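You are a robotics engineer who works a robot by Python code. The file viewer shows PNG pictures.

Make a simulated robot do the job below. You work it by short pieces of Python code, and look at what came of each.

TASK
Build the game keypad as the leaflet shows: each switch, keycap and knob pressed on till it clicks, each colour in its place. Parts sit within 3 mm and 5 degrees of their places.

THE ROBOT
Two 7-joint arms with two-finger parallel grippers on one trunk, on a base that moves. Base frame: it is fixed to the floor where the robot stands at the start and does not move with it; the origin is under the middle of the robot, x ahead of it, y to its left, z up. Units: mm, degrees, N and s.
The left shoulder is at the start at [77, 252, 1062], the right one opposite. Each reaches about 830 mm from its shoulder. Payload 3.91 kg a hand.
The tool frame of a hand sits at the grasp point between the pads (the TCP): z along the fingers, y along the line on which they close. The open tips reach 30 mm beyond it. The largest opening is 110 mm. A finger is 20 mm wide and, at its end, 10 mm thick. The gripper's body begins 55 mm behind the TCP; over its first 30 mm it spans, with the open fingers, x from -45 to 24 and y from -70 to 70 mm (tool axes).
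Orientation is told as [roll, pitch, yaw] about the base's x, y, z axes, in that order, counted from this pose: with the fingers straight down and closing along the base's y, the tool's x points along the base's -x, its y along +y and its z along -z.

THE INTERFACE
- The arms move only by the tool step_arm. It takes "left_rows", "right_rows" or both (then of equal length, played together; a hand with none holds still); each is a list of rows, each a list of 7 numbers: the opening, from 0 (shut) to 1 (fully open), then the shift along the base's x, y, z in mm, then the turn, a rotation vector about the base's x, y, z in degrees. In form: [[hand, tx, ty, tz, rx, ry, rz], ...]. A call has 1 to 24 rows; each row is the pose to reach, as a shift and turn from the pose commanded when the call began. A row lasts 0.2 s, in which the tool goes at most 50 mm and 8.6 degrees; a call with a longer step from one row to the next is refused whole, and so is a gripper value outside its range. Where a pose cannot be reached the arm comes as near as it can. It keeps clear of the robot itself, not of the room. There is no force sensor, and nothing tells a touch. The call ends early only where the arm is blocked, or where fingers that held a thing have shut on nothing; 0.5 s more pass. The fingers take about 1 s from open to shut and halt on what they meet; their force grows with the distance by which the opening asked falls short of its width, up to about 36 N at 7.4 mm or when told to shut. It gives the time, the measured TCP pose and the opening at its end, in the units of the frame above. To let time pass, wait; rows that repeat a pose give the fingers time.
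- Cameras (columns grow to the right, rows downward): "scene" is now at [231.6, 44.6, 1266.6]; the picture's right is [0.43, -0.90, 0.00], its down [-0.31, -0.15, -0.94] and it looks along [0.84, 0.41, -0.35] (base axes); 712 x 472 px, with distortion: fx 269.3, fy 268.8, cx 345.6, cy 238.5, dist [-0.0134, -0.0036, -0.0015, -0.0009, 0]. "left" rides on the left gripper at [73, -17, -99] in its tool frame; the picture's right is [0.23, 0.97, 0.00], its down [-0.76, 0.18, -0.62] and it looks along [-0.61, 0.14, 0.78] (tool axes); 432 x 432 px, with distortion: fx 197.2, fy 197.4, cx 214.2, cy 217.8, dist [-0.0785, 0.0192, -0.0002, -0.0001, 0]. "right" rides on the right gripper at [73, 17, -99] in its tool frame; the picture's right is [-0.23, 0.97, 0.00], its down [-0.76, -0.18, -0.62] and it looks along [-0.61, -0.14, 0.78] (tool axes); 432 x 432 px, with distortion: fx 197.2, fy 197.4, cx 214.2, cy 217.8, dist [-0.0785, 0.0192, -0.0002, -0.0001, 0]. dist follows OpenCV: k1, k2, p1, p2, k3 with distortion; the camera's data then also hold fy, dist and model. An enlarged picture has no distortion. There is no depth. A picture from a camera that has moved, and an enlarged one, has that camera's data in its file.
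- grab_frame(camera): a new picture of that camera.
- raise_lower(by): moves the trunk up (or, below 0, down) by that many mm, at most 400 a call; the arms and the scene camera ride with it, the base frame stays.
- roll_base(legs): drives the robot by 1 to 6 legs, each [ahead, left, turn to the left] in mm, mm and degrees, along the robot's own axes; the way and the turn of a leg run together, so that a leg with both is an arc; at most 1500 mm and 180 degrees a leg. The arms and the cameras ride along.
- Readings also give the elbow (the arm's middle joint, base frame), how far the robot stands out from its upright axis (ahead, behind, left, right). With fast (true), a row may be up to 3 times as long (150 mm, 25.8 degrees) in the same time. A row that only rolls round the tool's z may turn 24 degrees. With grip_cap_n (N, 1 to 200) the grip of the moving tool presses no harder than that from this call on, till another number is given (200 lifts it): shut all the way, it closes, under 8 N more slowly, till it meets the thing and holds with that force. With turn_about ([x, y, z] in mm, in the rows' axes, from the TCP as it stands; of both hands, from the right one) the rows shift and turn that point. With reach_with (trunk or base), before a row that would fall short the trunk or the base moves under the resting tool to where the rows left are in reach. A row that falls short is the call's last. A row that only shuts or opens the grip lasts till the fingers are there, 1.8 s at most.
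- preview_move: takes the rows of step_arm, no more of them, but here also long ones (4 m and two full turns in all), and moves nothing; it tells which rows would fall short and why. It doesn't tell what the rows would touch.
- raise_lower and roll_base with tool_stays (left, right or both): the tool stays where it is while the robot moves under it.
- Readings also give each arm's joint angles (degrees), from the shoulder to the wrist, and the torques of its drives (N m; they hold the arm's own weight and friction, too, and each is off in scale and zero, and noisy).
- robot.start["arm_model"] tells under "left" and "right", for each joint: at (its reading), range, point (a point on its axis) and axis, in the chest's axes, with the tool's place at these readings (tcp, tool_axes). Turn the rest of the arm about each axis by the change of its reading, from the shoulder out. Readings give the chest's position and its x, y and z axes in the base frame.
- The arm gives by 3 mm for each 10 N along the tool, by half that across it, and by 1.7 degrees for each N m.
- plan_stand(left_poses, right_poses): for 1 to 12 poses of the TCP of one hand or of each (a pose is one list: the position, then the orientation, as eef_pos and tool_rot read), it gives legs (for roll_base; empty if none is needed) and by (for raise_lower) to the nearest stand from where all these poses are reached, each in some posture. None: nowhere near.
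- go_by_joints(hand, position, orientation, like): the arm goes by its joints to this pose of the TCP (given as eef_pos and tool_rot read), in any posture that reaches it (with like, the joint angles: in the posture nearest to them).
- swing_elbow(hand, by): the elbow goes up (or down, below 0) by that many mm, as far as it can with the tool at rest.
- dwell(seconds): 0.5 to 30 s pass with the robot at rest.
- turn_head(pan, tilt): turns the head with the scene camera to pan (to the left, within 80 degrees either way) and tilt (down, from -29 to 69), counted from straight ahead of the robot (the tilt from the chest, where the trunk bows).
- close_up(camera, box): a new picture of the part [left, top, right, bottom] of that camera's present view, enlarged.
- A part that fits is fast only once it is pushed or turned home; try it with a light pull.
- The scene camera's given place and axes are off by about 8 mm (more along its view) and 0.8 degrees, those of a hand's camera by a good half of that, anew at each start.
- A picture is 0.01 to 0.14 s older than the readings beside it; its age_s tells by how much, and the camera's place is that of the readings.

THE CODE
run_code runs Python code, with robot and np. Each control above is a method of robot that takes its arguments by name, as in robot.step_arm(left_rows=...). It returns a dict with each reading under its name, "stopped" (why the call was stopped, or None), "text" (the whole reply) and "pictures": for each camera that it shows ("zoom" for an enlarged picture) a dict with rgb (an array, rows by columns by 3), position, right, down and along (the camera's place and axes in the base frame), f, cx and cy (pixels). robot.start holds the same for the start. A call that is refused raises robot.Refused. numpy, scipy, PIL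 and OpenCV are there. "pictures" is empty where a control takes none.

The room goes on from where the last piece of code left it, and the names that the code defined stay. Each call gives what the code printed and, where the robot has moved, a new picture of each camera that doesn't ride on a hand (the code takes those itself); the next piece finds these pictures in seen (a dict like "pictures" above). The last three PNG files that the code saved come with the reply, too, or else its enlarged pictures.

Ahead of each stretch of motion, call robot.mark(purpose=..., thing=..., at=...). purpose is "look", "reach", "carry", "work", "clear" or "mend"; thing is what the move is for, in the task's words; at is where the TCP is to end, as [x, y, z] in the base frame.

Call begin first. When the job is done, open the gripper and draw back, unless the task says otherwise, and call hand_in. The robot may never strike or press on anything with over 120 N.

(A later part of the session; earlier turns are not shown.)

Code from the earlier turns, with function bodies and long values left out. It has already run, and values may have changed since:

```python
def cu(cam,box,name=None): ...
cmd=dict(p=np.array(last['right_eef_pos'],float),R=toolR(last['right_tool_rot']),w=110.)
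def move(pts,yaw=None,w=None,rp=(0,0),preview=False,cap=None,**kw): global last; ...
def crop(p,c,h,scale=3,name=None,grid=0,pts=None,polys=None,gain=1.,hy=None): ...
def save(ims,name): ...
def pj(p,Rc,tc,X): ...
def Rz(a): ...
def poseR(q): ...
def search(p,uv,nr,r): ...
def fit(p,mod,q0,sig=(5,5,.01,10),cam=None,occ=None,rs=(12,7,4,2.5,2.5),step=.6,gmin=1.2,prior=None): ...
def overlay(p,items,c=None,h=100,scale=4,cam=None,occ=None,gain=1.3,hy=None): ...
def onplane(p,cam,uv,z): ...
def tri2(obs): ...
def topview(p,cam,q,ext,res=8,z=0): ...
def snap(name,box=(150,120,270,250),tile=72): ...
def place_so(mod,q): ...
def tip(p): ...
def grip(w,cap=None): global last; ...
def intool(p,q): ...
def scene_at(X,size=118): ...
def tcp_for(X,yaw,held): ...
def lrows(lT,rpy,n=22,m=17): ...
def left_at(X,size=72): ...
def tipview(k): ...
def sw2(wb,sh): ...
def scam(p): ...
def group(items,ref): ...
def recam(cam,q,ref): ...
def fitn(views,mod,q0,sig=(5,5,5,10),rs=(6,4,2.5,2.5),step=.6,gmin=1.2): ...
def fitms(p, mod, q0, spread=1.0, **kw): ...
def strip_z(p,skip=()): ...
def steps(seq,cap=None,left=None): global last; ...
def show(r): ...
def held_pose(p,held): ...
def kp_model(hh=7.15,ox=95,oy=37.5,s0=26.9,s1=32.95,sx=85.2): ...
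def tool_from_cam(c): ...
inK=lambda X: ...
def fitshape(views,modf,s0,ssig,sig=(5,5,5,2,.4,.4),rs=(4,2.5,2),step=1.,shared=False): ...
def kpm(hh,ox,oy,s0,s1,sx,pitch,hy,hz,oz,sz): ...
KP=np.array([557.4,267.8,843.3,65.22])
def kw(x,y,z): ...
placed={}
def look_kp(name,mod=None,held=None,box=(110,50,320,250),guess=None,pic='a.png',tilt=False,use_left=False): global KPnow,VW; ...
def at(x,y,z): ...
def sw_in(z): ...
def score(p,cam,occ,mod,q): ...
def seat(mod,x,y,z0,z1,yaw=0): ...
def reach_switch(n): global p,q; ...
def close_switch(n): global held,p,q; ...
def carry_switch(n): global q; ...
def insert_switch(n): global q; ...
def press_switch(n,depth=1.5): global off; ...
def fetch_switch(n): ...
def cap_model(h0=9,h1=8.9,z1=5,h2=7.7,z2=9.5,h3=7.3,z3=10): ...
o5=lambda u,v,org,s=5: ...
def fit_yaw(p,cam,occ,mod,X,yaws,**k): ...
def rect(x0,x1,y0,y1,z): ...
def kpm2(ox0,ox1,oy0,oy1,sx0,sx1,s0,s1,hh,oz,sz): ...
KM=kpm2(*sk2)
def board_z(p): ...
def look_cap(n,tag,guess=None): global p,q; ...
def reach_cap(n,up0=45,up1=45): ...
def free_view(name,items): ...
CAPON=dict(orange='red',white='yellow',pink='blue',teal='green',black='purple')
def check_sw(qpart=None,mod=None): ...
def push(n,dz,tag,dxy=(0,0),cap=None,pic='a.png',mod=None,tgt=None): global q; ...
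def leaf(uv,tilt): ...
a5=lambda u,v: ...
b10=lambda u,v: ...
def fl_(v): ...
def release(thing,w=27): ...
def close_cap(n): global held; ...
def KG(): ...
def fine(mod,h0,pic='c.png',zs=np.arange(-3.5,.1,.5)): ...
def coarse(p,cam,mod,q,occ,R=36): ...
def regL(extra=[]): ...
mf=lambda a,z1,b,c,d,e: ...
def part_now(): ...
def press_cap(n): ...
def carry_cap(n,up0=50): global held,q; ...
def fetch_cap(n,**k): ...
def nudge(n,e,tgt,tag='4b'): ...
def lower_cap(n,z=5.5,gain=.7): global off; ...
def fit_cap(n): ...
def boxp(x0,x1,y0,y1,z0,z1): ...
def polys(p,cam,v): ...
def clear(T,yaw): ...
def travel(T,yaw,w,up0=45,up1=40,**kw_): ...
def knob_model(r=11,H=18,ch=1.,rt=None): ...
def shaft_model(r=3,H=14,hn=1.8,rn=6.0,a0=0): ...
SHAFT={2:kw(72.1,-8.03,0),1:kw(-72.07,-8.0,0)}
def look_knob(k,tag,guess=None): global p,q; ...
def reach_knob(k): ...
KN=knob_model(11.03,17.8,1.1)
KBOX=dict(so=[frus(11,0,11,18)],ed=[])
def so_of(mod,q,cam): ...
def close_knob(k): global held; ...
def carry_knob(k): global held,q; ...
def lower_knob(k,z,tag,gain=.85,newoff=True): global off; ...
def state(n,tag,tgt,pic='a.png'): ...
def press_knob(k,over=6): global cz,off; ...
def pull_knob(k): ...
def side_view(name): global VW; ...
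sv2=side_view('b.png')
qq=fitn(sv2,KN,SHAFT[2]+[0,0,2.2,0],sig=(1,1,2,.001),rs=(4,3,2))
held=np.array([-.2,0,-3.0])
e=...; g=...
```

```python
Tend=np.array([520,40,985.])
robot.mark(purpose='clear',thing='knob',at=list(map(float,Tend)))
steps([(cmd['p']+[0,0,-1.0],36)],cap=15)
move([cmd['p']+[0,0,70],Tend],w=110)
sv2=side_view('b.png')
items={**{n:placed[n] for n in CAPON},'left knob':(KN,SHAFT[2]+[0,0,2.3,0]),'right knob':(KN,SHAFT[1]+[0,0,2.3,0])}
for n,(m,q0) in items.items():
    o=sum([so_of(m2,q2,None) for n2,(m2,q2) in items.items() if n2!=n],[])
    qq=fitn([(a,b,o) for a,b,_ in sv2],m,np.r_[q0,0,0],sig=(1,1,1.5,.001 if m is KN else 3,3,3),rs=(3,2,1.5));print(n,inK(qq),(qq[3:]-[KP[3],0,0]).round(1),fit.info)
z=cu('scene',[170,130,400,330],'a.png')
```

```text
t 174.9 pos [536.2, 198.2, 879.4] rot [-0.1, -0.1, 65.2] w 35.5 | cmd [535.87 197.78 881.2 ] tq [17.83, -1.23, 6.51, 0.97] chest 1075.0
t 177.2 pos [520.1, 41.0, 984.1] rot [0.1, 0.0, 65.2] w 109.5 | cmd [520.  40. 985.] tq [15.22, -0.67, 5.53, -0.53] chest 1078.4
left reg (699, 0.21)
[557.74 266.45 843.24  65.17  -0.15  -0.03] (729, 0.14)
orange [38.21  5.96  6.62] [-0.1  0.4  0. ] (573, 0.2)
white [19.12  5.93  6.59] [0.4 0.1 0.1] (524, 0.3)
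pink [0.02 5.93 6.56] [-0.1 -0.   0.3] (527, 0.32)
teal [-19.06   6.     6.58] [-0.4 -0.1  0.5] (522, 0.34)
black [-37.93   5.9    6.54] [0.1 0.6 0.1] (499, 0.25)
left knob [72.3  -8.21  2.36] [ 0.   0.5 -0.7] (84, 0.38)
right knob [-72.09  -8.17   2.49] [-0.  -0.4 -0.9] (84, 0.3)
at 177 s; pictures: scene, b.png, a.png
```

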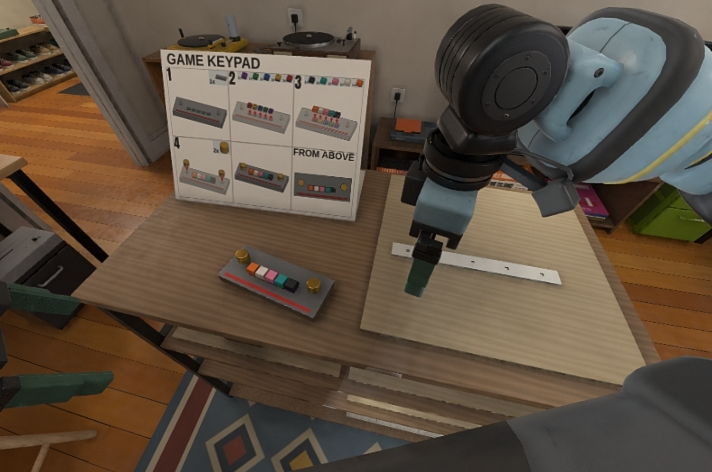

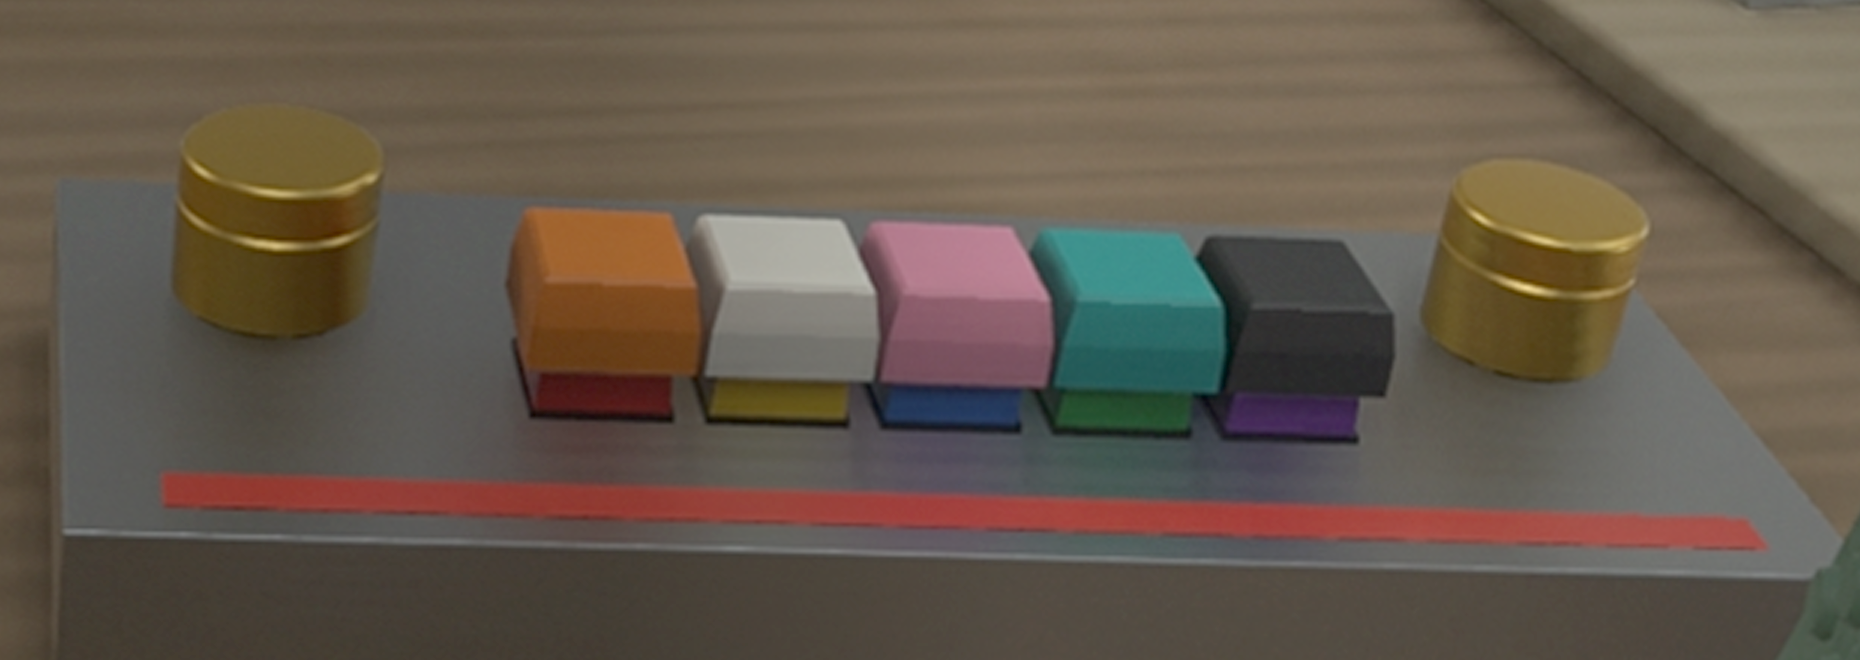

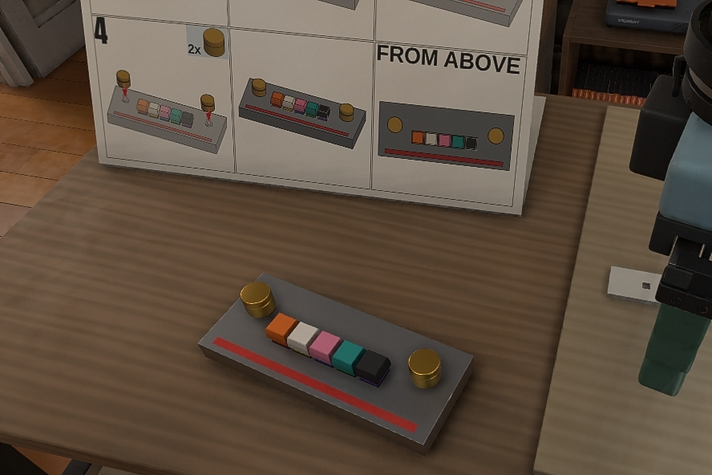

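Request:
hand_in()

```text
Handed in.
```

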